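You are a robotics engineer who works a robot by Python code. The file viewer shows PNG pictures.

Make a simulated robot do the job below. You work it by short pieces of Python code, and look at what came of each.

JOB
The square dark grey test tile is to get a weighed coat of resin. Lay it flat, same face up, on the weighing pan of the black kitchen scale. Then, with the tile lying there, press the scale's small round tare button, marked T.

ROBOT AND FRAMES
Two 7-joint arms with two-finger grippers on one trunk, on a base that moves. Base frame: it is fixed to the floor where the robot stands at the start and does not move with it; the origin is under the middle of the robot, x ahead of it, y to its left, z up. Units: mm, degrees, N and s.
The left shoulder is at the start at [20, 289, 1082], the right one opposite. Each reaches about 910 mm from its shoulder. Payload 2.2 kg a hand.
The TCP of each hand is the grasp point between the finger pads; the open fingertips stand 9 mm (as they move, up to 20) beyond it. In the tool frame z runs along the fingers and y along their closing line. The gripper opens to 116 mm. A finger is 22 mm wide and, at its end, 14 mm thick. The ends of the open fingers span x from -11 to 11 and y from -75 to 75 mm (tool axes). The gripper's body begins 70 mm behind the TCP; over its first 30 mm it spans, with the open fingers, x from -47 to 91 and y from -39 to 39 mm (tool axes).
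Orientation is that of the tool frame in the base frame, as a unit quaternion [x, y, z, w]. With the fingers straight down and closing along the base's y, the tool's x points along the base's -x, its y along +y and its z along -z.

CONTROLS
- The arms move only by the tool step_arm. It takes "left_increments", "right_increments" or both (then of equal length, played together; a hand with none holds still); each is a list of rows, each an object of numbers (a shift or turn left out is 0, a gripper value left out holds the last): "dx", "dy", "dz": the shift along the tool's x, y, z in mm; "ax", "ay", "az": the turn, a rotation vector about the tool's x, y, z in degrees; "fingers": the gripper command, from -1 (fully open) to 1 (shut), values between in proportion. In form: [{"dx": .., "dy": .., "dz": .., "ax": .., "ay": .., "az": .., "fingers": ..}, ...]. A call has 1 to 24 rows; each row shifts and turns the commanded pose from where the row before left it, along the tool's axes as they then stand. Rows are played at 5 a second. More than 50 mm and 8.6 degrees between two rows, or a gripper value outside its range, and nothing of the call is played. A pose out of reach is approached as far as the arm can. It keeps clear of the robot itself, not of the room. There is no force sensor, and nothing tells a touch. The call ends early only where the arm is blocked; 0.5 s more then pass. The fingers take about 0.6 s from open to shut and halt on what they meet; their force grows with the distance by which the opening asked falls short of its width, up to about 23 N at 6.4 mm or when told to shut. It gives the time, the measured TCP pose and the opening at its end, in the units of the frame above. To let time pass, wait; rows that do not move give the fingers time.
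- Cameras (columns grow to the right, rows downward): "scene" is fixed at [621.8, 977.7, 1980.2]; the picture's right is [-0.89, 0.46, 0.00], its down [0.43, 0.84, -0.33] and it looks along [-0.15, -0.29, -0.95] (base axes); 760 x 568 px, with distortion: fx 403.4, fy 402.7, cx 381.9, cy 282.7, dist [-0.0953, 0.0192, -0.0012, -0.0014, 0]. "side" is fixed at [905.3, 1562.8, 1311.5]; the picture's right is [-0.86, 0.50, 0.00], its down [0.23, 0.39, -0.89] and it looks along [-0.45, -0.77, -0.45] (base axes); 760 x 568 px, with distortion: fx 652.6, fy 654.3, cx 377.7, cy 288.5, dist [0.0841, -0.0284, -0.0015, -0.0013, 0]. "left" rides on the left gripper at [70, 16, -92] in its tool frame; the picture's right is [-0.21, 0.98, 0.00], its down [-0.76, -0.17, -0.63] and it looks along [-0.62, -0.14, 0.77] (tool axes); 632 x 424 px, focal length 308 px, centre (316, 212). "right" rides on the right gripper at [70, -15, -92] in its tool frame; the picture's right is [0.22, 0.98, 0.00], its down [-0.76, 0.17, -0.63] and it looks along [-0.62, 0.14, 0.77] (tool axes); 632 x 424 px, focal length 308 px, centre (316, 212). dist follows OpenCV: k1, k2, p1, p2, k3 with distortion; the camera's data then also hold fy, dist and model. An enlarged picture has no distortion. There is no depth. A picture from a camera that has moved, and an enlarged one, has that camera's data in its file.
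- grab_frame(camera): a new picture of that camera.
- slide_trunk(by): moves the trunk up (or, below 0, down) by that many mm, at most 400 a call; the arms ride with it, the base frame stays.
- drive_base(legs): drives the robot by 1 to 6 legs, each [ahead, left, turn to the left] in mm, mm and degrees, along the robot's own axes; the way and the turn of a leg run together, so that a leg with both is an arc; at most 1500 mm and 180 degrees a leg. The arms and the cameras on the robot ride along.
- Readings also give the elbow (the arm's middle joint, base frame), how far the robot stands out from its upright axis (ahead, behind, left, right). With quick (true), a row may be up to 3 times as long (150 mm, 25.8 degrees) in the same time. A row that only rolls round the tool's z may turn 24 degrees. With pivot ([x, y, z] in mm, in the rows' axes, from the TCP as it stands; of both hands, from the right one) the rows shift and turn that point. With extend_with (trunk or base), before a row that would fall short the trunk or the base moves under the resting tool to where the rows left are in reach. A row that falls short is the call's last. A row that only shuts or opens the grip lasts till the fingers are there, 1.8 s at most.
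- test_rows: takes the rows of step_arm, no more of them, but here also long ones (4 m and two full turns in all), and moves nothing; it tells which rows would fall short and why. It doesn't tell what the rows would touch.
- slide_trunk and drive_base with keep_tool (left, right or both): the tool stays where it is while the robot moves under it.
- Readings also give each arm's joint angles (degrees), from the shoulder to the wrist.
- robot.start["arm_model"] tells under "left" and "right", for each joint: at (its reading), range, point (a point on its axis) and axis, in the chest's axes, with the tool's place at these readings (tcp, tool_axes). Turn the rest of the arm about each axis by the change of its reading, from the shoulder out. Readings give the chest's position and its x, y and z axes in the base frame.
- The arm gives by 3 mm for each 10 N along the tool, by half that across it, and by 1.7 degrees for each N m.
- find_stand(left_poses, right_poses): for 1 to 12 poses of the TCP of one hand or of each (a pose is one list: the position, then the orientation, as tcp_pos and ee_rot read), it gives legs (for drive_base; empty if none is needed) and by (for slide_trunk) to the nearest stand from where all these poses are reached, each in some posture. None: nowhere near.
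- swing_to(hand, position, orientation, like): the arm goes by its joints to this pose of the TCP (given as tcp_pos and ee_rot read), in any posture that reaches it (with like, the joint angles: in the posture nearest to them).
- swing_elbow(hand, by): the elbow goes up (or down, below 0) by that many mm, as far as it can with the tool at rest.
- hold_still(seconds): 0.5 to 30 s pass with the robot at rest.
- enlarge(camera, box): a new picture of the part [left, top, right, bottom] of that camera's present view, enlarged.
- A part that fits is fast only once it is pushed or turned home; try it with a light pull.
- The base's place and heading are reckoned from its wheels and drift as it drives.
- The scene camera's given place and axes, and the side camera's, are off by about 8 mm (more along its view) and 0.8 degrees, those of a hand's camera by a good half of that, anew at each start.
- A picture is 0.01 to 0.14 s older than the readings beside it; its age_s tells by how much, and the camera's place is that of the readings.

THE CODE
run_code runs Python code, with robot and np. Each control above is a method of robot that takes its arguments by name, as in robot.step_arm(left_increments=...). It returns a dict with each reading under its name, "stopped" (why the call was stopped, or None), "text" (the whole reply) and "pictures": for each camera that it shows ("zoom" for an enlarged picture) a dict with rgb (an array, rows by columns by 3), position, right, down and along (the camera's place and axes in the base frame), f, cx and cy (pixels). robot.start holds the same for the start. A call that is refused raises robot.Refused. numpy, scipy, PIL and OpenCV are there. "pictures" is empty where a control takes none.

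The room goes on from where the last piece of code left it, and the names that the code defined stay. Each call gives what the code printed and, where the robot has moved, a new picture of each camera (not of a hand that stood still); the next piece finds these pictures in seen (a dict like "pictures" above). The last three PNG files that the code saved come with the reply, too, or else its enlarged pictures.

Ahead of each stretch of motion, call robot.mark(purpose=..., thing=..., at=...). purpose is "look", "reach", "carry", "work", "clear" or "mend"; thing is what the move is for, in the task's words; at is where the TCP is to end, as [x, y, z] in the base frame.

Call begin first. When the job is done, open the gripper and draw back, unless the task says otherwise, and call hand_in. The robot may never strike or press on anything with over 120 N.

Request:
begin()

```text
The code runs in /workdir/runs/start0.
clock: 0.0
left_tcp_pos: [419.9, 401.9, 1050.6]
left_ee_rot: [0.0, 1.0, 0.0, 0.0]
left_finger_gap: 114.4
left_joint angles: [167.7, 8.5, -11.6, 110.8, -6.9, -55.4, -9.3]
left_elbow: [125.7, 348.5, 1423.8]
right_tcp_pos: [328.2, 7.3, 1072.1]
right_ee_rot: [0.0, 1.0, -0.001, -0.001]
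right_finger_gap: 114.4
right_joint angles: [126.5, 11.6, 86.8, 106.8, 125.5, 84.4, -87.6]
right_elbow: [313.2, -334.0, 1297.5]
trunk travel left (down, up): [-225.0, 265.0]
robot x, y, heading: [-2.5, 0.9, -0.1]
stands out: [470.0, 274.0, 477.0, 386.0]
chest position: [4.1, 1.7, 1080.4]
chest axes: [[1.0, 0.0, -0.0033], [0.0, 1.0, -0.0016], [0.0033, 0.0016, 1.0]]
at 0 s; pictures: scene, right, left, side
```

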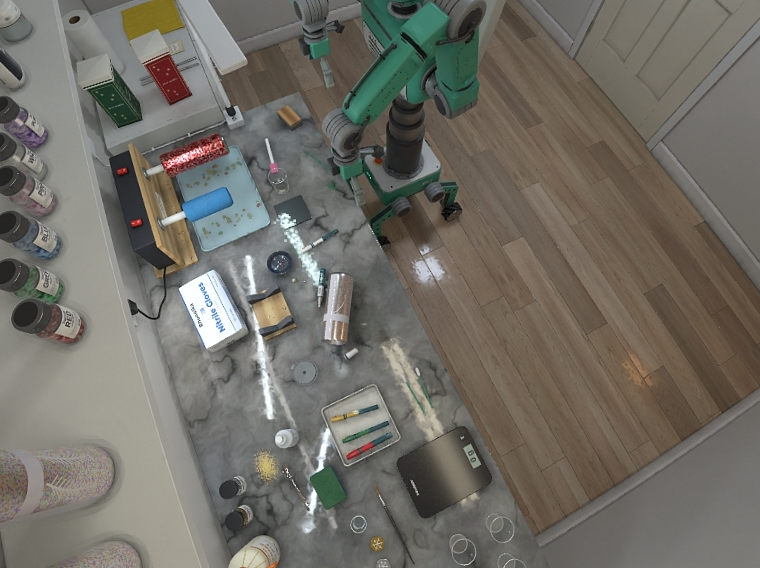

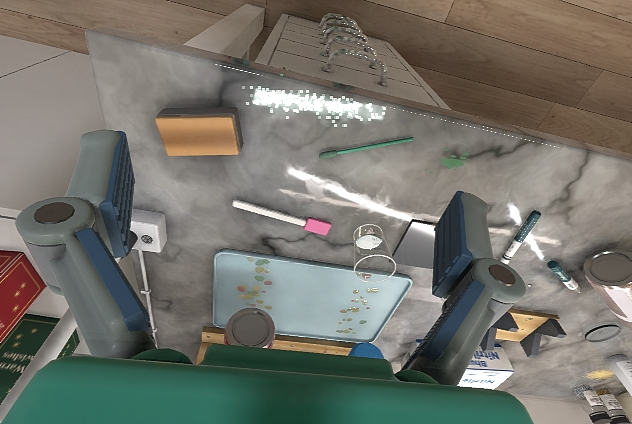

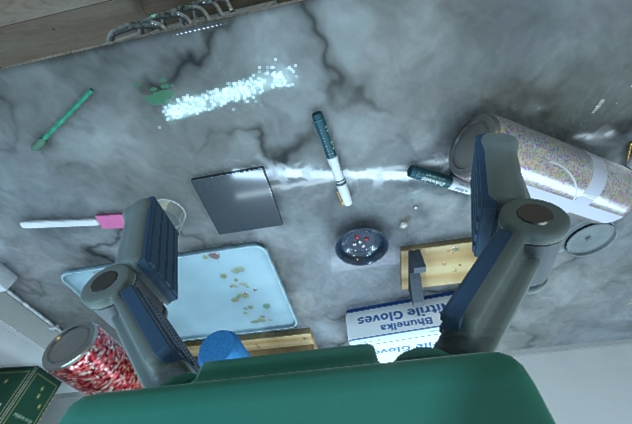

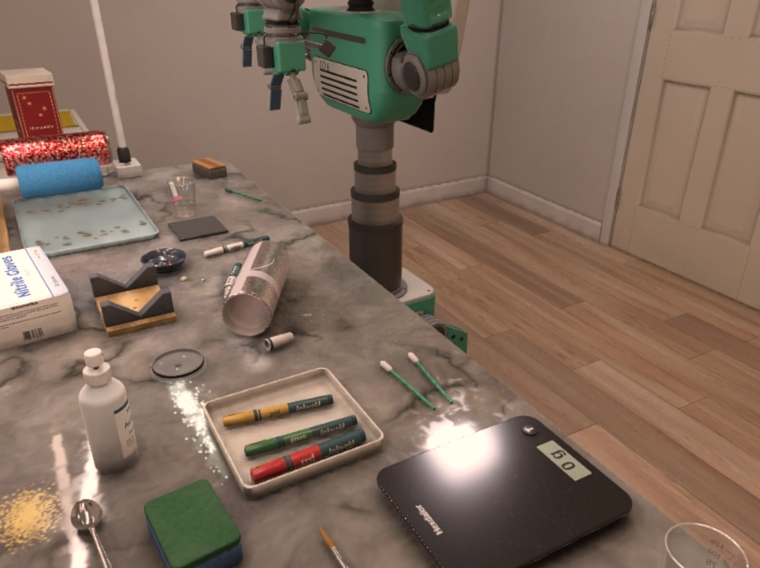

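```python
import json
print(robot.start.keys())
for k,v in robot.start['pictures'].items():
    print(k,{a:(np.round(b,4).tolist() if a!='rgb' and not isinstance(b,(str,type(None))) else (b.shape if a=='rgb' else b)) for a,b in v.items()})
print(robot.start['arm_model'])
from PIL import Image
def sv(r,name):
    p=r['pictures']['zoom']; Image.fromarray(p['rgb']).save(name); return p
z1=sv(robot.enlarge(camera='left',box=[160,130,320,260]),'z1.png')
z2=sv(robot.enlarge(camera='side',box=[140,180,280,280]),'z2.png')
z3=sv(robot.enlarge(camera='scene',box=[250,160,350,250]),'z3.png')
print({a:b for a,b in z1.items() if a!='rgb'}, z1['rgb'].shape)
```

```text
dict_keys(['stopped', 'text', 'clock', 'left_tcp_pos', 'left_ee_rot', 'left_finger_gap', 'left_joint angles', 'left_elbow', 'right_tcp_pos', 'right_ee_rot', 'right_finger_gap', 'right_joint angles', 'right_elbow', 'trunk travel left (down, up)', 'robot x, y, heading', 'stands out', 'chest position', 'chest axes', 'pictures', 'arm_model'])
scene {'position': [621.8, 977.7, 1980.2], 'right': [-0.8883, 0.4592, 0.0], 'down': [0.434, 0.8395, -0.3268], 'along': [-0.1501, -0.2903, -0.9451], 'f': 403.4, 'cx': 381.9, 'cy': 282.7, 'fy': 402.7, 'dist': [-0.0953, 0.0192, -0.0012, -0.0014, 0.0], 'model': 'radial', 'age_s': 0.059, 'rgb': (568, 760, 3)}
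right {'position': [259.1, -7.5, 1163.4], 'right': [-0.216, 0.9764, 0.0003], 'down': [0.7573, 0.1674, 0.6312], 'along': [0.6163, 0.1366, -0.7755], 'f': 308.1, 'cx': 316.0, 'cy': 212.0, 'age_s': 0.017, 'rgb': (424, 632, 3)}
left {'position': [350.9, 416.7, 1141.9], 'right': [0.2157, 0.9765, -0.0003], 'down': [0.7566, -0.1669, 0.6322], 'along': [0.6172, -0.1366, -0.7748], 'f': 308.1, 'cx': 316.0, 'cy': 212.0, 'age_s': 0.035, 'rgb': (424, 632, 3)}
side {'position': [905.3, 1562.8, 1311.5], 'right': [-0.8642, 0.5032, 0.0], 'down': [0.2285, 0.3924, -0.891], 'along': [-0.4484, -0.7699, -0.454], 'f': 652.6, 'cx': 377.7, 'cy': 288.5, 'fy': 654.3, 'dist': [0.0841, -0.0284, -0.0015, -0.0013, 0.0], 'model': 'radial', 'age_s': 0.1, 'rgb': (568, 760, 3)}
{'left': {'at': [167.68, 8.46, -11.57, 110.84, -6.86, -55.37, -9.28], 'range': [[-66.0, 170.0], [-23.0, 147.0], [-147.0, 147.0], [2.0, 144.0], [-164.0, 164.0], [-115.0, 115.0], [-172.0, 172.0]], 'point': [[16.4, 213.9, 1.4], [16.4, 286.8, 1.6], [39.1, 302.8, 107.2], [121.8, 346.1, 346.3], [226.1, 367.0, 311.4], [412.4, 397.6, 182.7], [412.7, 397.7, 127.7]], 'axis': [[0.0, -1.0, -0.0016], [-0.9777, -0.0003, 0.2102], [-0.2079, -0.1456, -0.9673], [-0.2265, 0.9692, -0.0973], [-0.8154, -0.134, 0.5632], [0.1612, -0.9869, -0.0015], [-0.0057, -0.0025, 1.0]], 'slides': [False, False, False, False, False, False, False], 'tcp': [413.6, 398.1, -24.9], 'tool_axes': [[-1.0, 0.0001, -0.0057], [0.0001, 1.0, 0.0025], [0.0057, 0.0025, -1.0]]}, 'right': {'at': [126.5, 11.55, 86.82, 106.78, 125.48, 84.4, -87.62], 'range': [[-66.0, 170.0], [-23.0, 147.0], [-147.0, 147.0], [2.0, 144.0], [-164.0, 164.0], [-115.0, 115.0], [-172.0, 172.0]], 'point': [[16.4, -217.4, 0.7], [16.4, -290.3, 0.6], [102.2, -312.3, 64.5], [308.4, -333.0, 216.0], [329.2, -223.2, 223.9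], [319.7, 4.0, 202.1], [320.0, 4.1, 147.1]], 'axis': [[0.0, -1.0, -0.0016], [0.5975, 0.0013, -0.8018], [0.7856, -0.2012, 0.5851], [-0.5877, 0.053, 0.8073], [-0.0416, 0.9946, -0.0956], [-0.9991, -0.0423, -0.0057], [0.0056, 0.0023, -1.0]], 'slides': [False, False, False, False, False, False, False], 'tcp': [320.8, 4.5, -5.5], 'tool_axes': [[-1.0, -0.0009, -0.0056], [-0.0009, 1.0, 0.0023], [0.0056, 0.0023, -1.0]]}}
{'position': array([ 350.9,  416.7, 1141.9]), 'right': array([ 2.157e-01,  9.765e-01, -3.000e-04]), 'down': array([ 0.7566, -0.1669,  0.6322]), 'along': array([ 0.6172, -0.1366, -0.7748]), 'f': 1005.0, 'cx': 563.9, 'cy': 267.4, 'age_s': 0.035} (424, 632, 3)
at 0 s; pictures: z1.png, z2.png, z3.png
```

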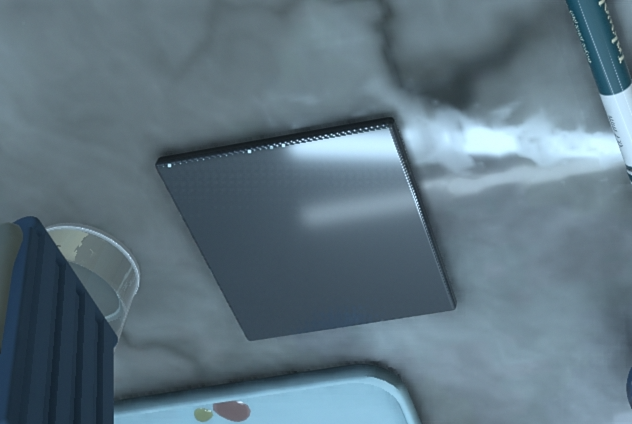

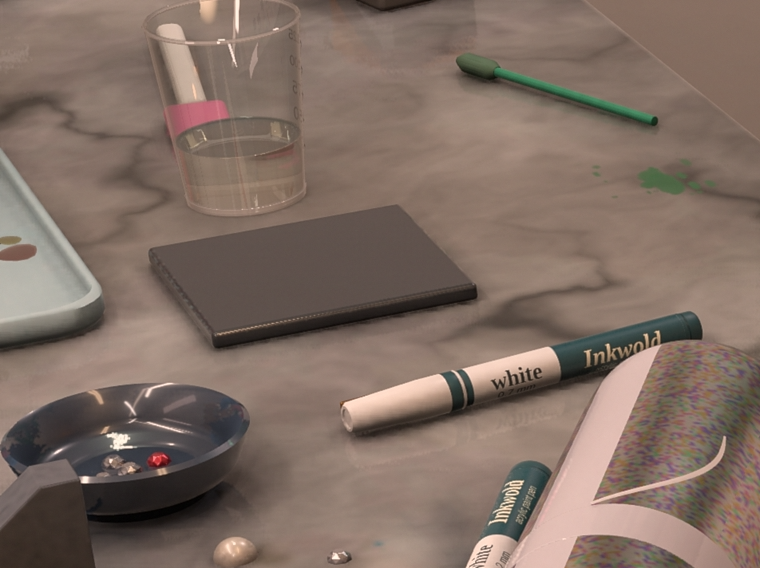

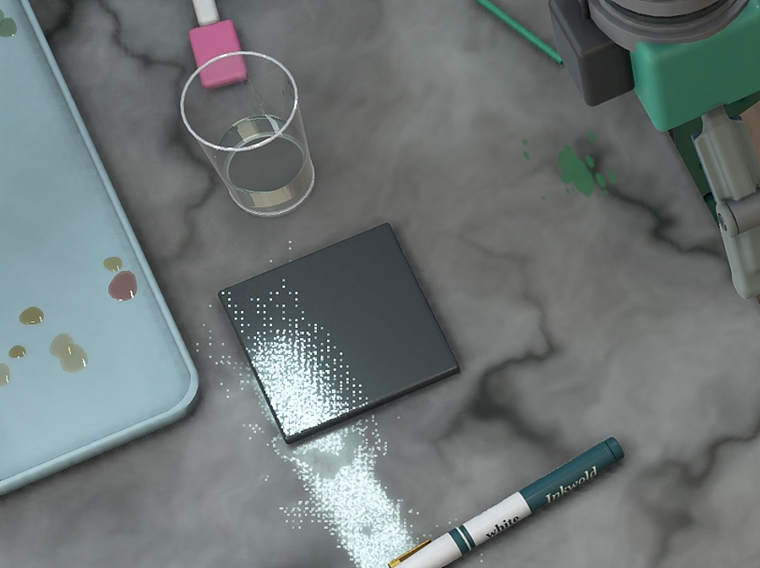

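```python
z4=sv(robot.enlarge(camera='side',box=[360,390,660,568]),'z4.png')
z5=sv(robot.enlarge(camera='scene',box=[380,415,510,525]),'z5.png')
z6=sv(robot.enlarge(camera='right',box=[340,190,480,300]),'z6.png')
def ray(p,u,v):
    import cv2
    if 'dist' in p and p['dist'] is not None:
        K=np.array([[p['f'],0,p['cx']],[0,p.get('fy',p['f']),p['cy']],[0,0,1]])
        x,y=cv2.undistortPoints(np.array([[[u,v]]],float),K,np.array(p['dist'],float))[0,0]
    else:
        x=(u-p['cx'])/p['f']; y=(v-p['cy'])/p.get('fy',p['f'])
    d=np.array(p['right'])*x+np.array(p['down'])*y+np.array(p['along'])
    return np.array(p['position'],float),d/np.linalg.norm(d)
def tri(rs):
    A=np.zeros((3,3));b=np.zeros(3)
    for o,d in rs:
        M=np.eye(3)-np.outer(d,d);A+=M;b+=M@o
    x=np.linalg.solve(A,b)
    return x,[round(float(np.linalg.norm(np.cross(x-o,d))),1) for o,d in rs]
def onz(p,u,v,z):
    o,d=ray(p,u,v);return o+d*(z-o[2])/d[2]
def proj(p,X):
    X=np.array(X,float)-np.array(p['position'])
    x=X@np.array(p['right']);y=X@np.array(p['down']);z=X@np.array(p['along'])
    x/=z;y/=z
    if 'dist' in p and p['dist'] is not None:
        k1,k2,p1,p2,k3=p['dist'];r2=x*x+y*y;k=1+k1*r2+k2*r2*r2+k3*r2**3
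        x,y=x*k+2*p1*x*y+p2*(r2+2*x*x), y*k+p1*(r2+2*y*y)+2*p2*x*y
    return np.array([p['cx']+p['f']*x,p['cy']+p.get('fy',p['f'])*y])
# corners: A near-right (small x, small y), B near-left(small x, large y), C far-left, D far-right
cs={'A':[(157,164),(398,205),(389,223)],'B':[(391,123),(477,285),(459,368)],'C':[(454,308),(214,334),(286,438)],'D':[(249,340),(149,250),(219,294)]}
for k,v in cs.items():
    rs=[ray(p,*uv) for p,uv in zip((z1,z2,z3),v)]
    print(k,tri(rs),tri(rs[:2])[0],tri([rs[0],rs[2]])[0],tri(rs[1:])[0])
```

```text
A (array([533.25726889, 209.10309385, 800.05077975]), [2.0, 0.8, 1.3]) [533.75257842 208.0040838  799.76969952] [532.71478418 210.727951   803.25827354] [532.76688521 209.64254645 799.27466378]
B (array([535.00260005, 307.66990184, 800.24485942]), [2.2, 1.5, 0.9]) [535.10788153 307.04255776 800.25565752] [535.3191703  307.85244076 801.71436467] [534.3691755  308.41538087 799.61991694]
C (array([633.30855063, 303.95712031, 800.02018008]), [2.1, 1.4, 0.9]) [633.83373715 303.58023896 799.87543459] [632.79049292 304.61223948 802.6282873 ] [632.56971201 303.52204307 798.44055647]
D (array([631.8816391 , 206.34072145, 799.66982031]), [2.9, 1.3, 1.7]) [632.43463846 204.79807474 799.47775082] [631.20403989 207.54329456 802.48713988] [631.43022161 207.53418638 798.74654008]
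at 0 s; pictures: z4.png, z5.png, z6.png
```

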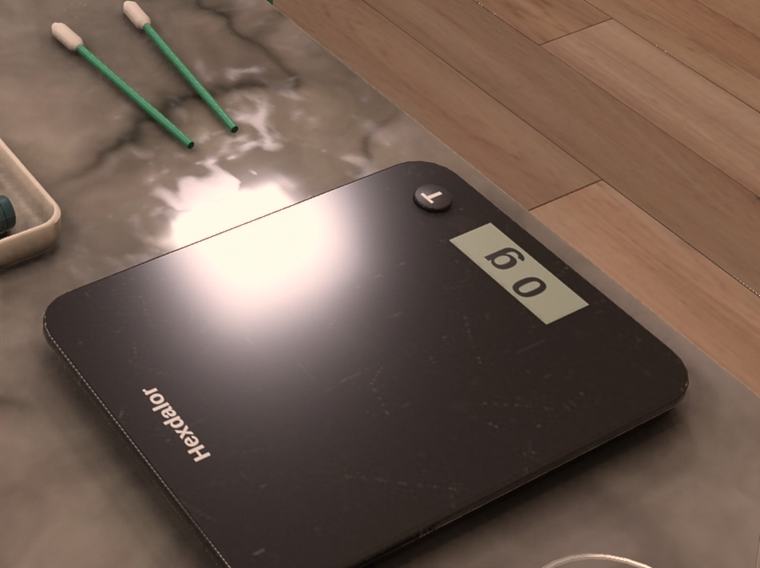

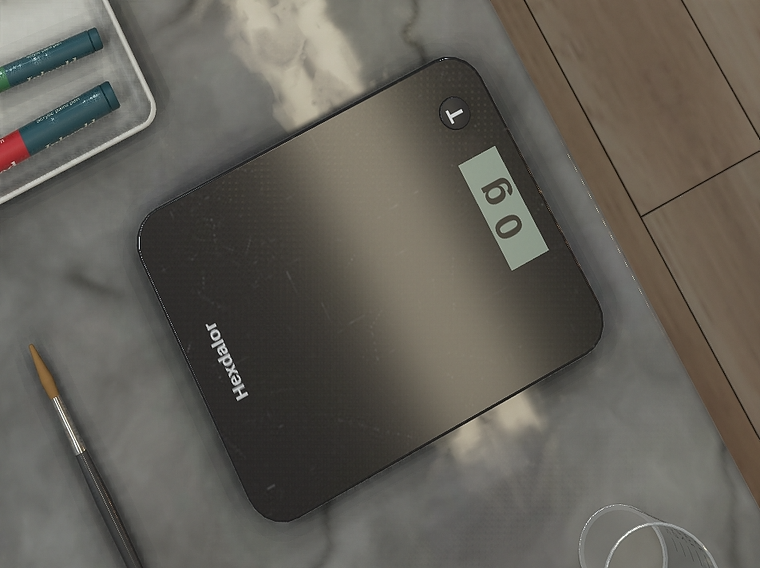

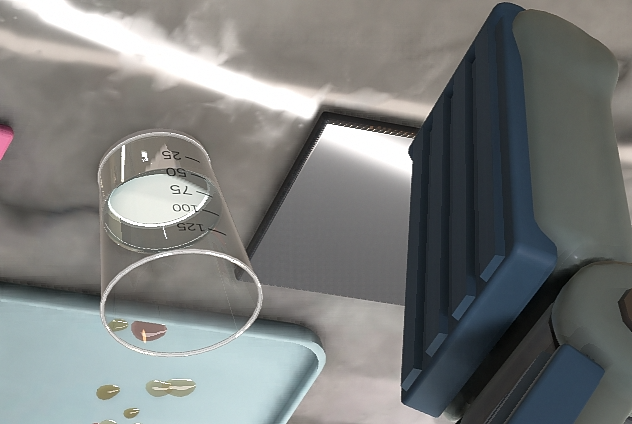

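```python
S=robot.start['pictures']
print('T',tri([ray(z4,433,196),ray(z5,455,113)]))
for n,a,b in [('d1',(449,240),(459,165)),('d2',(489,223),(495,146)),('d3',(589,305),(549,252)),('d4',(548,324),(512,270))]:
    print(n,tri([ray(z4,*a),ray(z5,*b)]))
print('H',tri([ray(z4,203,457),ray(z5,242,396)]))
print('r',tri([ray(z4,148,391),ray(z5,211,326)]))
# cup
print('cup rim',tri([ray(z3,240,101),ray(z6,181,302),ray(z2,222,18)]))
print('cup bottom',tri([ray(z3,271,174),ray(z6,154,172),ray(z2,246,194)]))
# tile bottom corners
print('B bottom',tri([ray(z2,477,299),ray(z3,460,373)]))
print('C bottom',tri([ray(z2,215,348),ray(z3,287,444)]))
print('swab end',tri([ray(z2,656,121),ray(z3,561,62)]))
print('green spot',tri([ray(z2,661,180),ray(z3,575,168)]))
print('swabs',tri([ray(z4,191,146),ray(S['scene'],425,413)]))
for z in (794,803):
  print('tray',z,[onz(z3,*uv,z).round(0) for uv in [(197,375),(190,405),(165,425),(100,190),(24,0)]])
print('pen',[onz(z3,*uv,800).round(0) for uv in [(620,447),(392,565)]])
```

```text
T (array([ 444.867113  , 1122.74321707,  814.40928411]), [2.1, 2.1])
d1 (array([ 456.99829385, 1147.5270442 ,  812.05532225]), [1.8, 1.8])
d2 (array([ 433.72177397, 1148.28301398,  812.43463937]), [1.7, 1.7])
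d3 (array([ 435.61058528, 1209.3611654 ,  813.32588281]), [2.1, 2.1])
d4 (array([ 458.41579578, 1208.05651146,  812.4333913 ]), [2.4, 2.4])
H (array([ 622.99478949, 1193.33175059,  811.53468054]), [2.1, 2.1])
r (array([ 621.96111372, 1154.85210857,  811.38575926]), [1.5, 1.5])
cup rim (array([578.0606068 , 151.20390736, 867.93026851]), [0.8, 0.4, 0.4])
cup bottom (array([578.43435292, 150.20259009, 795.07668932]), [1.5, 1.3, 1.6])
B bottom (array([534.78047768, 308.10827958, 793.88252807]), [0.3, 0.3])
C bottom (array([633.30678936, 304.14406396, 793.25792237]), [0.2, 0.2])
swab end (array([404.76181645, 157.68723274, 796.23520324]), [0.9, 0.9])
green spot (array([426.9165687 , 221.66438539, 794.04882822]), [0.2, 0.2])
swabs (array([ 504.0687788 , 1016.92428039,  795.84368309]), [0.6, 0.6])
tray 794 [array([660., 245., 794.]), array([670., 260., 794.]), array([687., 264., 794.]), array([665., 114., 794.]), array([657., -21., 794.])]
tray 803 [array([660., 250., 803.]), array([670., 265., 803.]), array([686., 270., 803.]), array([664., 121., 803.]), array([657., -13., 803.])]
pen [array([479., 390., 800.]), array([612., 397., 800.])]
at 0 s; pictures: none, as the robot has not moved
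```

```python
sc=S['scene']
print('wall',[onz(sc,*uv,0).round(0) for uv in [(540,538),(650,470),(755,392)]])
print('back wall',[onz(sc,*uv,0).round(0) for uv in [(755,275),(650,152),(575,62)]])
print('bench edge',[onz(sc,*uv,794).round(0) for uv in [(300,93),(380,243),(460,392),(538,540)]])
print('wheels',[onz(sc,*uv,30).round(0) for uv in [(452,212),(382,240)]])
print('scale outline',[onz(z5,*uv,812).round(0) for uv in [(160,205),(430,62),(475,70),(600,305),(592,348),(300,518),(255,505),(138,250)]])
from scipy.spatial.transform import Rotation as R, Slerp
def pose(r,h='left'):
    return np.array(r[h+'_tcp_pos'],float),R.from_quat(r[h+'_ee_rot'])
def down(yaw):
    # tool x along base direction yaw (deg), z down
    c,s=np.cos(np.radians(yaw)),np.sin(np.radians(yaw))
    x=np.array([c,s,0]);z=np.array([0,0,-1.]);y=np.cross(z,x)
    return R.from_matrix(np.c_[x,y,z])
def rows_from(p0,R0,ps,Rs,fs=None):
    rows=[];p=np.array(p0,float);Rr=R0
    for i,(q,Q) in enumerate(zip(ps,Rs)):
        d=Rr.inv().apply(np.array(q)-p);a=(Rr.inv()*Q).as_rotvec(degrees=True)
        row=dict(dx=float(d[0]),dy=float(d[1]),dz=float(d[2]),ax=float(a[0]),ay=float(a[1]),az=float(a[2]))
        if fs is not None and fs[i] is not None: row['fingers']=float(fs[i])
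        rows.append(row);p=np.array(q,float);Rr=Q
    return rows
def ease(n,k=0.6):
    t=np.arange(1,n+1)/n
    return (1-k)*t+k*(3*t*t-2*t**3)
def path(p0,R0,p1,R1,n,ctrl=None,k=0.6):
    s=ease(n,k);p0=np.array(p0,float);p1=np.array(p1,float)
    if ctrl is None: ps=[p0+(p1-p0)*t for t in s]
    else:
        c=np.array(ctrl,float); ps=[(1-t)**2*p0+2*t*(1-t)*c+t*t*p1 for t in s]
    sl=Slerp([0,1],R.concatenate([R0,R1]));Rs=[sl(min(1,t)) for t in s]
    return ps,Rs
p0,R0=pose(robot.start)
Rg=down(88.5)
pre=np.array([583.5,261,885.])
ps,Rs=path(p0,R0,pre,Rg,14,ctrl=[570,275,1010],k=0.5)
rows=rows_from(p0,R0,ps,Rs)
for r_ in rows: print({k:round(v,1) for k,v in r_.items()})
print(robot.test_rows(left_increments=rows+[{'dz':78}])['text'])
```

```text
wall [array([ 234., 1767.,    0.]), array([-390., 1790.,    0.]), array([-1127.,  1786.,     0.])]
back wall [array([-1599.,  1306.,    -0.]), array([-1569.,   373.,    -0.]), array([-1596.,  -440.,    -0.])]
bench edge [array([ 358., -212.,  794.]), array([377., 490., 794.]), array([ 387., 1013.,  794.]), array([ 397., 1452.,  794.])]
wheels [array([-218.,  191.,   30.]), array([201., 165.,  30.])]
scale outline [array([ 619., 1087.,  812.]), array([ 445., 1092.,  812.]), array([ 424., 1107.,  812.]), array([ 426., 1244.,  812.]), array([ 442., 1260.,  812.]), array([ 625., 1258.,  812.]), array([ 644., 1241.,  812.]), array([ 641., 1102.,  812.])]
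{'dx': -12.7, 'dy': -10.7, 'dz': 3.6, 'ax': 0.0, 'ay': 0.0, 'az': 3.9}
{'dx': -16.6, 'dy': -12.2, 'dz': 5.2, 'ax': 0.0, 'ay': 0.0, 'az': 5.1}
{'dx': -19.8, 'dy': -12.0, 'dz': 6.9, 'ax': 0.0, 'ay': 0.0, 'az': 6.1}
{'dx': -22.0, 'dy': -10.3, 'dz': 8.8, 'ax': 0.0, 'ay': 0.0, 'az': 6.9}
{'dx': -22.9, 'dy': -7.6, 'dz': 10.6, 'ax': 0.0, 'ay': 0.0, 'az': 7.5}
{'dx': -22.4, 'dy': -4.3, 'dz': 12.4, 'ax': 0.0, 'ay': 0.0, 'az': 7.9}
{'dx': -20.6, 'dy': -1.1, 'dz': 14.1, 'ax': 0.0, 'ay': 0.0, 'az': 8.1}
{'dx': -17.7, 'dy': 1.5, 'dz': 15.4, 'ax': 0.0, 'ay': 0.0, 'az': 8.1}
{'dx': -14.3, 'dy': 3.3, 'dz': 16.3, 'ax': 0.0, 'ay': 0.0, 'az': 7.9}
{'dx': -10.7, 'dy': 4.0, 'dz': 16.7, 'ax': 0.0, 'ay': 0.0, 'az': 7.5}
{'dx': -7.5, 'dy': 3.9, 'dz': 16.3, 'ax': 0.0, 'ay': 0.0, 'az': 6.9}
{'dx': -4.8, 'dy': 3.2, 'dz': 15.3, 'ax': 0.0, 'ay': 0.0, 'az': 6.1}
{'dx': -2.8, 'dy': 2.3, 'dz': 13.4, 'ax': 0.0, 'ay': 0.0, 'az': 5.1}
{'dx': -1.5, 'dy': 1.4, 'dz': 10.6, 'ax': 0.0, 'ay': 0.0, 'az': 3.9}
every row is in reach
at 0 s; pictures: scene, side
```

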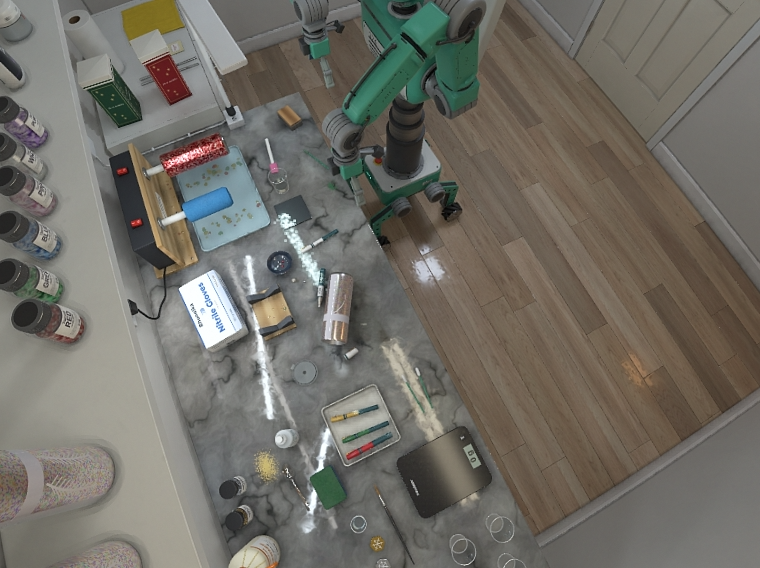

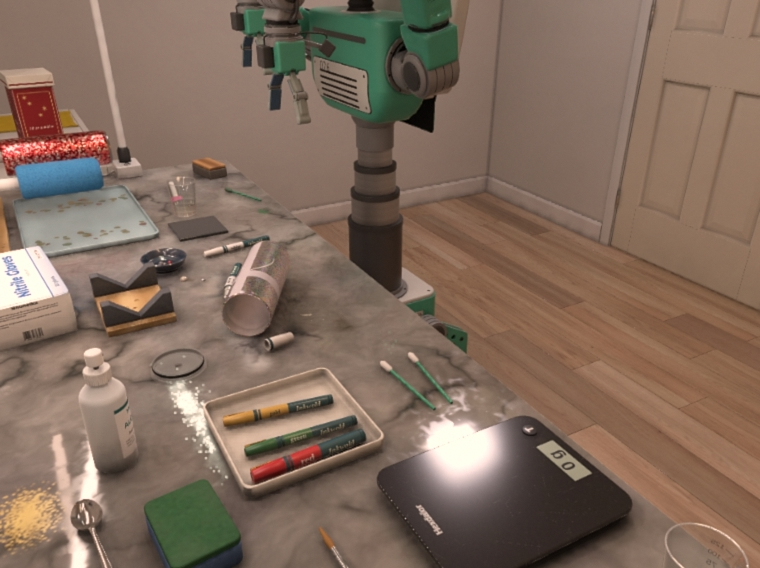

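```python
z7=sv(robot.enlarge(camera='side',box=[0,110,200,260]),'z7.png')
z8=sv(robot.enlarge(camera='scene',box=[150,120,330,260]),'z8.png')
z9=sv(robot.enlarge(camera='side',box=[220,0,380,130]),'z9.png')
print(tri([ray(S['scene'],229,196),ray(S['side'],100,174),ray(S['left'],223,350),ray(S['right'],366,355)]))
print(tri([ray(S['scene'],223,144),ray(S['side'],107,148),ray(S['left'],70,346),ray(S['right'],249,328)]))
```

```text
(array([741.63632658, 188.32723583, 918.36553   ]), [2.3, 2.8, 8.1, 5.4])
(array([690.74684291, -13.28146544, 918.12736421]), [3.3, 3.6, 5.9, 0.4])
at 0 s; pictures: z7.png, z8.png, z9.png
```

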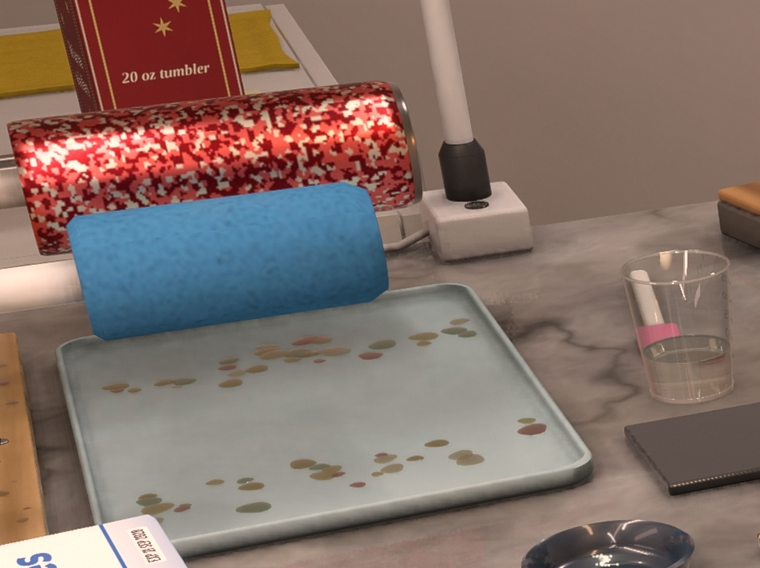

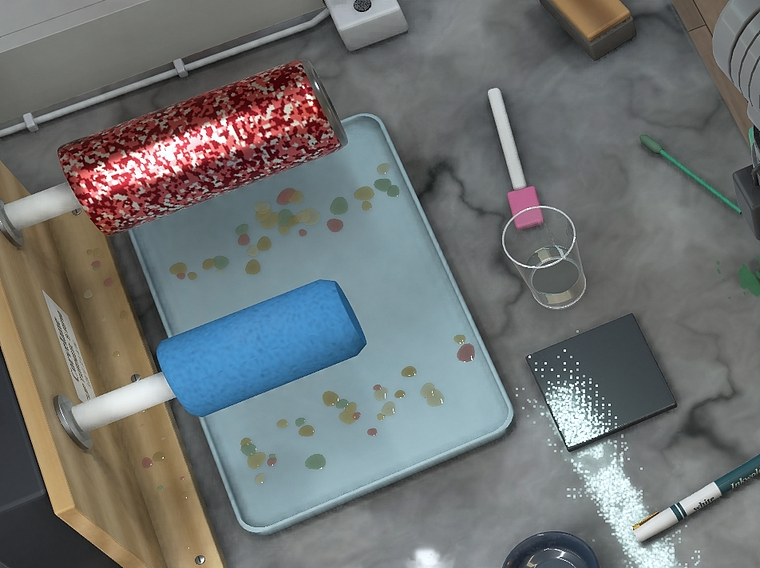

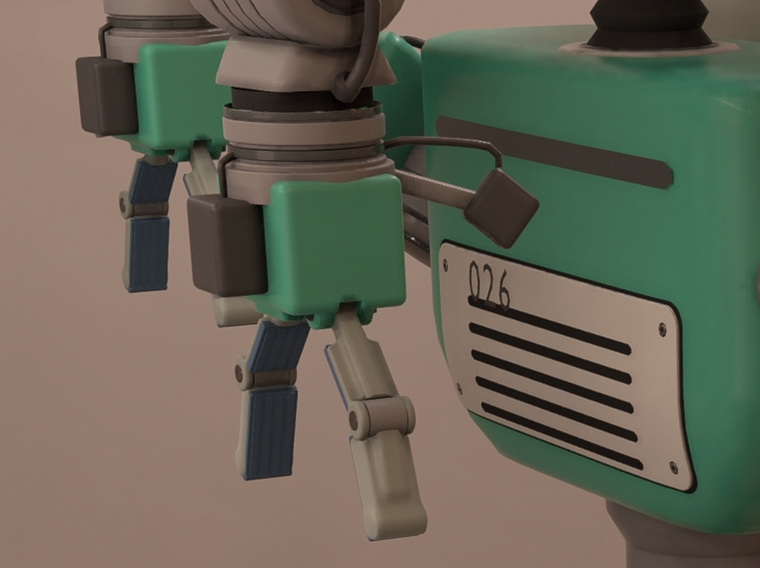

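```python
pre=np.array([583.5,263,868.])
ps,Rs=path(p0,R0,pre,Rg,14,ctrl=[578,270,1010],k=0.5)
rows=rows_from(p0,R0,ps,Rs)
robot.mark(purpose='reach',thing='square dark grey test tile',at=[583.5,263,808])
r1=robot.step_arm(left_increments=rows)
print(r1['text'])
```

```text
clock: 4.0
left_tcp_pos: [582.0, 261.8, 870.4]
left_ee_rot: [0.716, 0.698, -0.002, 0.001]
left_finger_gap: 114.4
left_joint angles: [128.1, 12.1, 19.0, 85.2, -29.8, -49.2, -68.4]
left_elbow: [319.2, 354.3, 1280.7]
right_tcp_pos: [328.1, 7.3, 1072.5]
right_ee_rot: [0.0, 1.0, -0.001, -0.001]
right_finger_gap: 114.4
right_joint angles: [126.6, 11.4, 86.9, 106.8, 125.6, 84.5, -87.5]
right_elbow: [312.4, -328.9, 1296.9]
left joints allow a turn about the tool's z of: [120.0, -200.0]
trunk travel left (down, up): [-225.0, 265.0]
robot x, y, heading: [-2.5, 0.9, -0.1]
stands out: [658.0, 274.0, 427.0, 386.0]
chest position: [4.4, 1.7, 1081.4]
chest axes: [[1.0, 0.0, -0.0043], [0.0, 1.0, -0.0012], [0.0043, 0.0012, 1.0]]
at 4 s; pictures: scene, left, side
```

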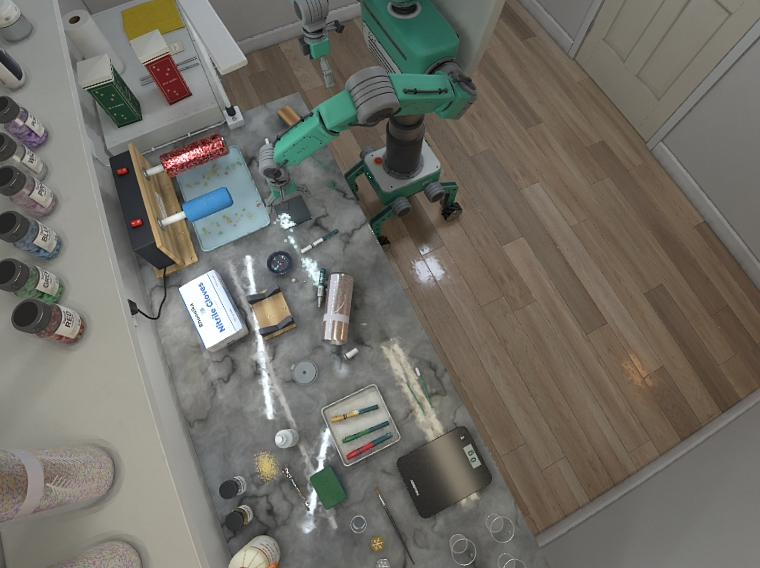

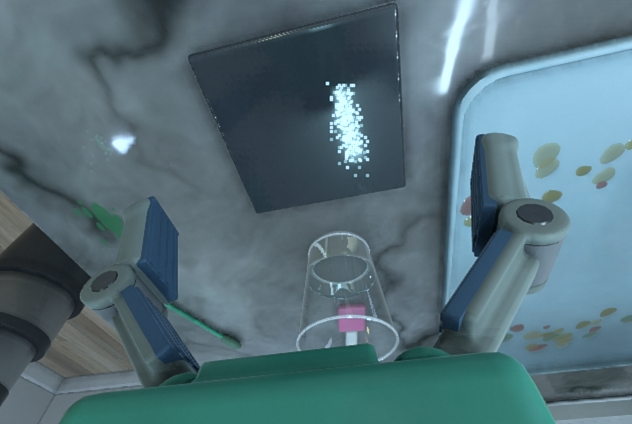

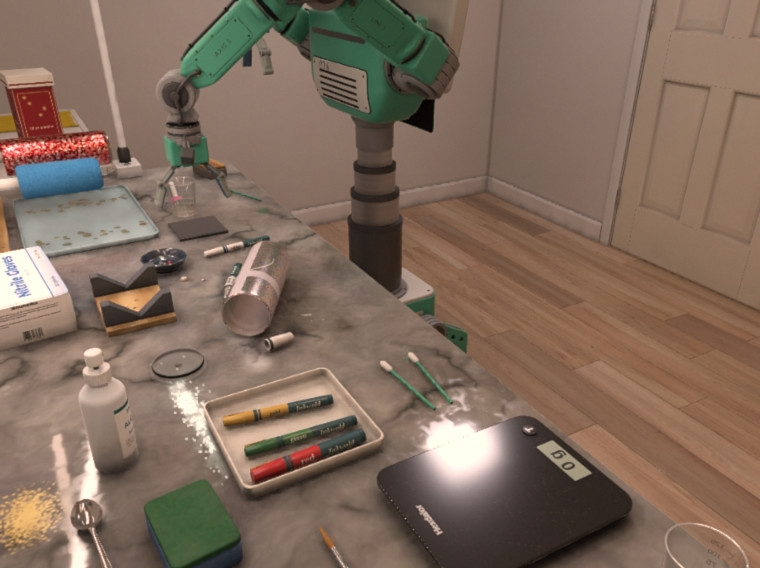

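```python
L1=seen['left']
print({a:b for a,b in L1.items() if a!='rgb'})
a1=sv(robot.enlarge(camera='side',box=[140,150,260,250]),'a1.png')
a2=sv(robot.enlarge(camera='left',box=[140,0,470,222]),'a2.png')
a3=sv(robot.enlarge(camera='scene',box=[245,160,335,235]),'a3.png')
```

```text
{'position': array([599.7, 331.5, 962.1]), 'right': array([ 0.9706, -0.2406,  0.0016]), 'down': array([-0.1867, -0.7491,  0.6356]), 'along': array([-0.1517, -0.6172, -0.772 ]), 'f': 308.1, 'cx': 316.0, 'cy': 212.0, 'age_s': 0.022}
at 4 s; pictures: a1.png, a2.png, a3.png
```

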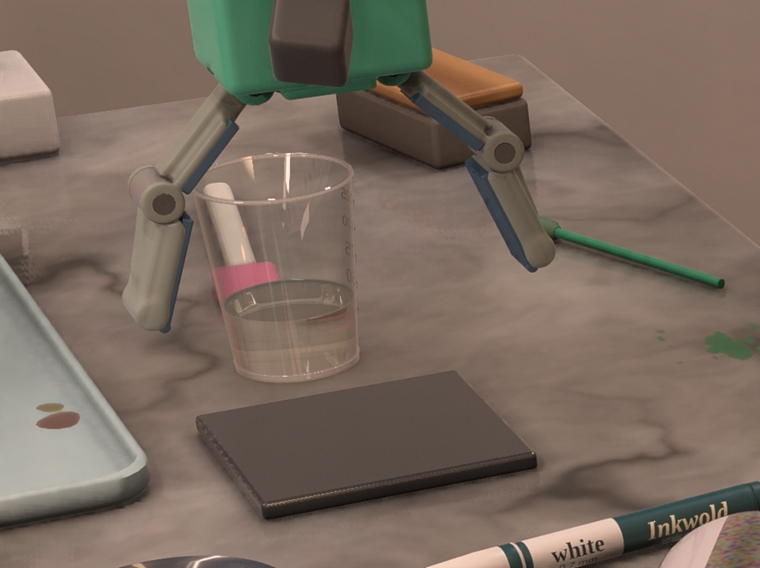

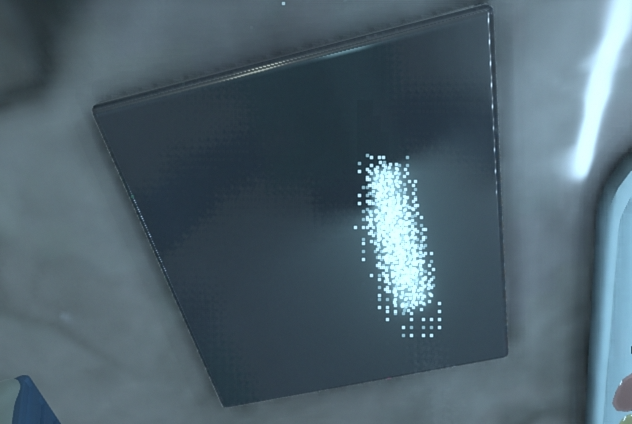

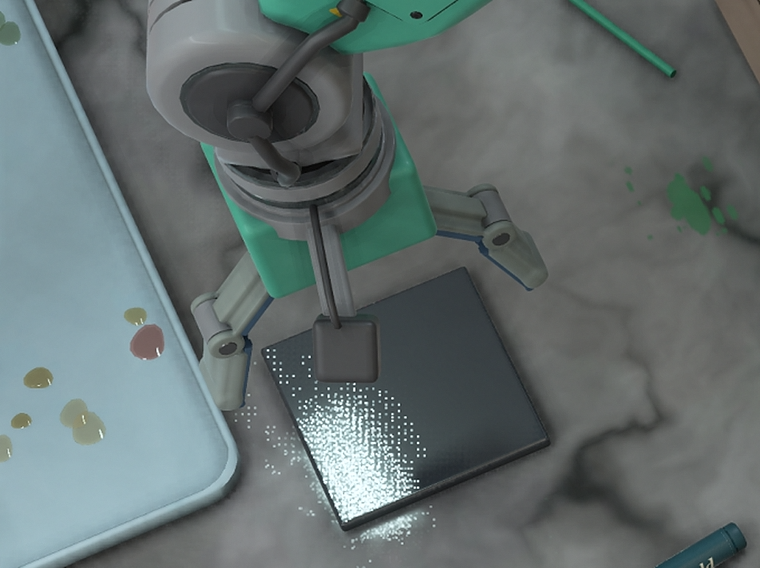

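```python
b1=sv(robot.enlarge(camera='left',box=[60,180,260,400]),'b1.png')
b2=sv(robot.enlarge(camera='left',box=[410,120,610,370]),'b2.png')
p1,R1=pose(r1)
def tl(X): return R1.inv().apply(np.array(X)-p1).round(1)
for n,a,b,c in [('far tip',(168,331),(243,406),(476,135)),('near tip',(533,271),(531,290),(153,197)),('far piv',(163,203),(228,348),(534,213)),('near piv',(504,152),(501,239),(104,281)),('far padtop',(190,219),(250,361),(497,207)),('near padtop',(469,161),(479,246),(140,266))]:
    x,e=tri([ray(a1,*a),ray(a3,*b)]); x2,e2=tri([ray(a1,*a),ray(a3,*b),ray(L1,*c)])
    print(n,x.round(1),e,tl(x),'| with hand',tl(x2),e2)
cs2={'A':(224,406),'B':(93,110),'C':(491,10),'D':(508,356)}
for k,uv in cs2.items():
    rs=[ray(a2,*uv),ray(z1,*cs[k][0])]
    print(k,tri(rs),onz(a2,*uv,800).round(1))
```

```text
far tip [648.1 264.2 854. ] [0.1, 0.1] [ 4.1 66.  16.3] | with hand [ 5.  65.6 16.6] [1.0, 0.9, 1.8]
near tip [516.1 269.3 854.7] [0.2, 0.2] [  5.9 -66.1  15.7] | with hand [  8.4 -66.3  13.5] [1.7, 1.0, 1.8]
far piv [642.8 265.7 900.6] [0.7, 0.7] [  5.3  60.6 -30.3] | with hand [  6.3  60.7 -30.3] [0.9, 1.0, 1.1]
near piv [522.  270.5 901.3] [0.5, 0.5] [  7.  -60.3 -30.8] | with hand [ 10.3 -60.3 -33.3] [1.9, 1.3, 1.7]
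far padtop [636.5 272.5 895.8] [0.1, 0.1] [ 12.   54.2 -25.5] | with hand [  9.5  53.7 -24.8] [0.2, 1.9, 2.0]
near padtop [532.6 267.  898.6] [2.0, 2.0] [  3.8 -49.5 -28.1] | with hand [  9.1 -49.5 -30.9] [3.4, 2.8, 3.0]
A (array([530.90254183, 213.10980245, 805.97157189]), [2.0, 2.0]) [528.6 211.2 800. ]
B (array([533.61983883, 309.6619715 , 806.61522581]), [1.6, 1.6]) [531.3 310.4 800. ]
C (array([628.29506901, 307.28298782, 809.32633634]), [1.6, 1.6]) [630.5 307.5 800. ]
D (array([628.05631278, 209.78304906, 805.53780688]), [2.5, 2.5]) [628.4 208.6 800. ]
at 4 s; pictures: b1.png, b2.png
```

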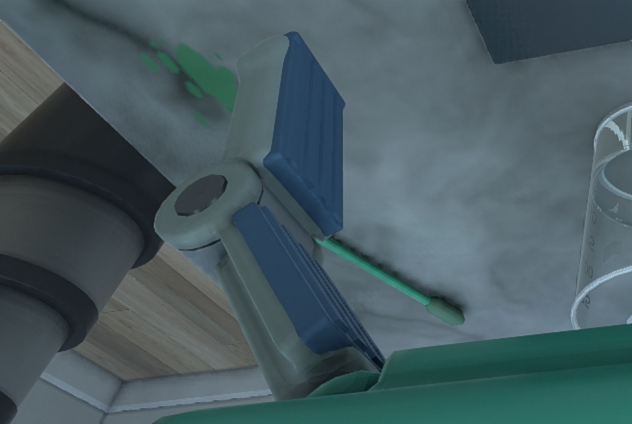

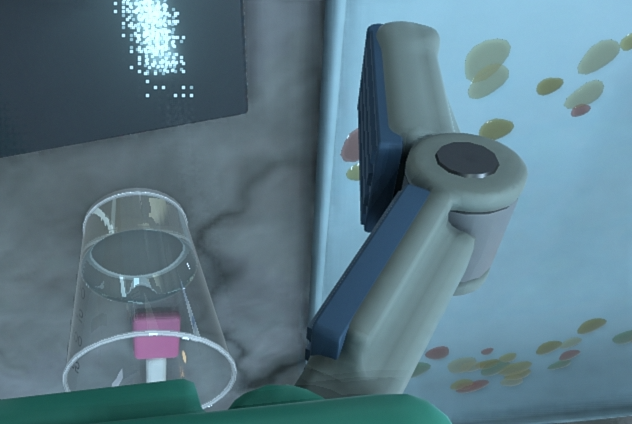

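```python
from scipy.optimize import least_squares
# observation: (camera name, picture dict, tool pose or None, point name, uv, sigma in px of that picture)
T0=pose(robot.start);T0r=pose(robot.start,'right');T1=pose(r1)
obs=[]
for k,v in cs.items():
    obs+= [('left',z1,T0,k,v[0],3),('side',z2,None,k,v[1],3),('scene',z3,None,k,v[2],3),('left',a2,T1,k,cs2[k],2.5)]
obs+=[('right',z6,T0r,'A',(327,121),5),('right',z6,T0r,'D',(243,276),6)]
obs+=[('scene',z3,None,'rim',(240,101),3),('right',z6,T0r,'rim',(181,302),3),('side',z2,None,'rim',(222,18),4)]
obs+=[('side',z2,None,'spot',(661,180),4),('scene',z3,None,'spot',(575,168),4),('left',S['left'],T0,'spot',(160,95),2),('right',S['right'],T0r,'spot',(452,161),2)]
obs+=[('side',z2,None,'swab',(656,121),3),('scene',z3,None,'swab',(561,62),3),('left',S['left'],T0,'swab',(92,90),1.5),('right',S['right'],T0r,'swab',(412,139),1.5)]
obs+=[('side',z2,None,'swabh',(476,66),4),('scene',z8,None,'swabh',(650,143),3),('left',S['left'],T0,'swabh',(39,145),1.5),('right',S['right'],T0r,'swabh',(327,154),1.5),('left',b1,T1,'swabh',(447,311),4)]
obs+=[('side',a1,None,'drop',(58,420),3),('scene',a3,None,'drop',(147,342),3),('left',z1,T0,'drop',(232,411),3),('right',z6,T0r,'drop',(149,331),3)]
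for n,a,b in [('T',(433,196),(455,113)),('d1',(449,240),(459,165)),('d2',(489,223),(495,146)),('d3',(589,305),(549,252)),('d4',(548,324),(512,270)),('H',(203,457),(242,396))]:
    obs+=[('side',z4,None,n,a,2),('scene',z5,None,n,b,2)]
# finger features (tool frame, symmetric): name -> (feature, sign)
fobs=[('side',a1,None,T1,'piv',1,(163,203),2),('side',a1,None,T1,'piv',-1,(504,152),2),('scene',a3,None,T1,'piv',1,(228,348),2),('scene',a3,None,T1,'piv',-1,(501,239),2),
('left',b2,T1,T1,'piv',1,(467,160),1.5),('left',b1,T1,T1,'piv',-1,(201,195),1.5),
('side',a1,None,T1,'tip',1,(168,331),3),('side',a1,None,T1,'tip',-1,(533,271),3),('scene',a3,None,T1,'tip',1,(243,406),4),('scene',a3,None,T1,'tip',-1,(531,290),4),
('left',b2,T1,T1,'tip',1,(369,26),3),('left',b1,T1,T1,'tip',-1,(296,32),3)]
cams=['left','right','scene','side']
def corr(p,T,e):
    q=dict(p);t=e[:3];w=e[3:]
    if T is not None: t=T[1].apply(t);w=T[1].apply(w)
    Q=R.from_rotvec(np.radians(w))
    q['position']=np.array(p['position'])+t
    for a in('right','down','along'): q[a]=Q.apply(np.array(p[a]))
    return q
def solve(obs,fobs,fpri):
    names=sorted({o[3] for o in obs});fn=sorted({o[4] for o in fobs})
    x0=[np.zeros(24)]
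    for n in names:
        rs=[ray(o[1],*o[4]) for o in obs if o[3]==n];x0.append(tri(rs)[0])
    for n in fn: x0.append(np.array(fpri[n][0],float))
    x0=np.concatenate(x0)
    def un(x):
        E={c:x[6*i:6*i+6] for i,c in enumerate(cams)}
        P={n:x[24+3*i:27+3*i] for i,n in enumerate(names)}
        o=24+3*len(names);F={n:x[o+3*i:o+3*i+3] for i,n in enumerate(fn)}
        return E,P,F
    def res(x):
        E,P,F=un(x);r=[]
        for c,p,T,n,uv,s in obs: r+=list((proj(corr(p,T,E[c]),P[n])-uv)/s)
        for c,p,T,TT,n,sg,uv,s in fobs: r+=list((proj(corr(p,T,E[c]),TT[0]+TT[1].apply(F[n]*[1,sg,1]))-uv)/s)
        for c in cams:
            st,sr=(3,0.35) if c in('left','right') else (6,0.6)
            r+=list(E[c][:3]/st)+list(E[c][3:]/sr)
        for n in fn: r+=list((F[n]-fpri[n][0])/np.array(fpri[n][1]))
        return np.array(r)
    s=least_squares(res,x0,loss='soft_l1')
    return un(s.x)+(s,)
fpri={'piv':([12,60,-37],[3,10,10]),'tip':([9.5,65,9],[1.5,10,3])}
E,P,F,s=solve(obs,fobs,fpri)
print('rms',np.sqrt(np.mean(s.fun**2)))
for d in (E,P,F):
    for k,v in d.items(): print(k,v.round(2))
C=np.array([P[k] for k in 'ABCD']);print(C.mean(0),[np.linalg.norm(C[i]-C[i-1]).round(1) for i in range(4)])
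print(np.degrees(np.arctan2(*(C[1]-C[0]+C[2]-C[3])[1::-1])),np.degrees(np.arctan2(*(C[3]-C[0]+C[2]-C[1])[1::-1])))
print(np.round(s.fun,1))
```

```text
rms 0.3627527542852076
left [ 0.25  0.92 -1.35 -0.33  0.26 -0.43]
right [ 0.53  3.39 -1.29 -0.35  0.03  0.16]
scene [ 2.3   2.68 -0.11 -0.02  0.25  0.21]
side [-3.22 -2.17  0.3  -0.07 -0.14 -0.  ]
A [532.73 213.43 802.92]
B [534.16 311.15 802.84]
C [632.26 308.8  802.9 ]
D [630.85 211.34 802.68]
H [ 621.04 1193.87  814.89]
T [ 443.29 1122.94  816.56]
d1 [ 455.45 1147.65  814.29]
d2 [ 432.18 1148.32  814.52]
d3 [ 433.82 1209.2   815.26]
d4 [ 456.52 1208.    814.47]
drop [675.25 183.55 801.52]
rim [577.79 155.07 870.7 ]
spot [426.54 224.94 796.53]
swab [404.84 158.5  798.03]
swabh [447.86  55.73 800.68]
piv [ 10.67  60.4  -34.09]
tip [ 9.28 65.48 12.31]
[582.49946272 261.17940763 802.83525911] [np.float64(98.1), np.float64(97.7), np.float64(98.1), np.float64(97.5)]
89.16443526971597 -1.298303511466649
[-0.1 -0.   0.2 -0.1 -0.1 -0.   0.3 -0.1 -0.1 -0.3 -0.5 -0.   0.1 -0.3
 -0.  -0.1  0.1  0.2  0.1 -0.   0.1  0.3  0.   0.1  0.3 -0.1  0.2 -0.1
 -0.1 -0.5 -0.  -0.3  0.5 -0.1 -1.   0.5  0.  -0.3  0.   0.2  0.1  0.4
  0.2  0.3  0.5  0.2 -0.7  0.6 -0.1  0.5 -1.2  0.3  0.4 -0.5 -0.1 -0.1
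  0.8 -0.3 -0.1 -0.   0.  -0.2 -0.2 -0.2  0.6 -0.1  0.7  0.   0.1 -0.3
  0.1  0.1  0.5  0.1 -0.5 -0.2 -0.1  0.   0.1  0.   0.2 -0.  -0.3 -0.
  0.3 -0.  -0.4 -0.   0.1 -0.  -0.1 -0.  -0.3  0.   0.4  0.  -0.1  0.
  0.1  0.   0.3  0.2  0.3 -0.3 -0.2  0.7 -0.1 -0.1 -0.2  0.1 -0.1  0.
  0.   0.1 -0.7 -0.1  0.2  0.1 -0.4  0.1  0.6 -0.1  0.1 -0.   0.1  0.3
 -0.5 -1.   0.7 -1.2  0.2  1.1 -0.4 -1.   0.1  0.5  0.4  0.4 -0.  -0.
  0.4  0.4 -0.5 -0.4  0.  -0.1 -0.2 -0.  -0.4  0.   0.3 -0.1  0.   1.1]
at 4 s; pictures: none, as the robot has not moved
```

```python
tgt=np.array([582.5,262.5,830.4])
ps,Rs=path(p1,R1,tgt,down(88.9),4)
f=1-104/58
rows=rows_from(p1,R1,ps,Rs,[f]*4)
r2=robot.step_arm(left_increments=rows)
print(r2['text'])
c1=sv(robot.enlarge(camera='side',box=[150,170,250,250]),'c1.png')
c2=sv(robot.enlarge(camera='scene',box=[255,170,335,235]),'c2.png')
```

```text
clock: 5.1
left_tcp_pos: [583.5, 262.2, 830.5]
left_ee_rot: [0.714, 0.7, 0.0, -0.001]
left_finger_gap: 102.6
left_joint angles: [123.8, 11.1, 18.1, 84.4, -30.4, -45.6, -67.5]
left_elbow: [333.2, 349.2, 1256.4]
right_tcp_pos: [328.1, 7.3, 1072.5]
right_ee_rot: [-0.001, 1.0, -0.001, -0.001]
right_finger_gap: 114.4
right_joint angles: [126.6, 11.4, 86.9, 106.8, 125.6, 84.5, -87.5]
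right_elbow: [312.4, -328.9, 1296.9]
left joints allow a turn about the tool's z of: [120.0, -210.0]
trunk travel left (down, up): [-225.0, 265.0]
robot x, y, heading: [-2.5, 0.9, -0.1]
stands out: [651.0, 274.0, 420.0, 386.0]
chest position: [4.5, 1.6, 1081.4]
chest axes: [[1.0, 0.0, -0.0045], [0.0, 1.0, -0.0011], [0.0045, 0.0011, 1.0]]
at 5 s; pictures: scene, left, side, c1.png, c2.png
```

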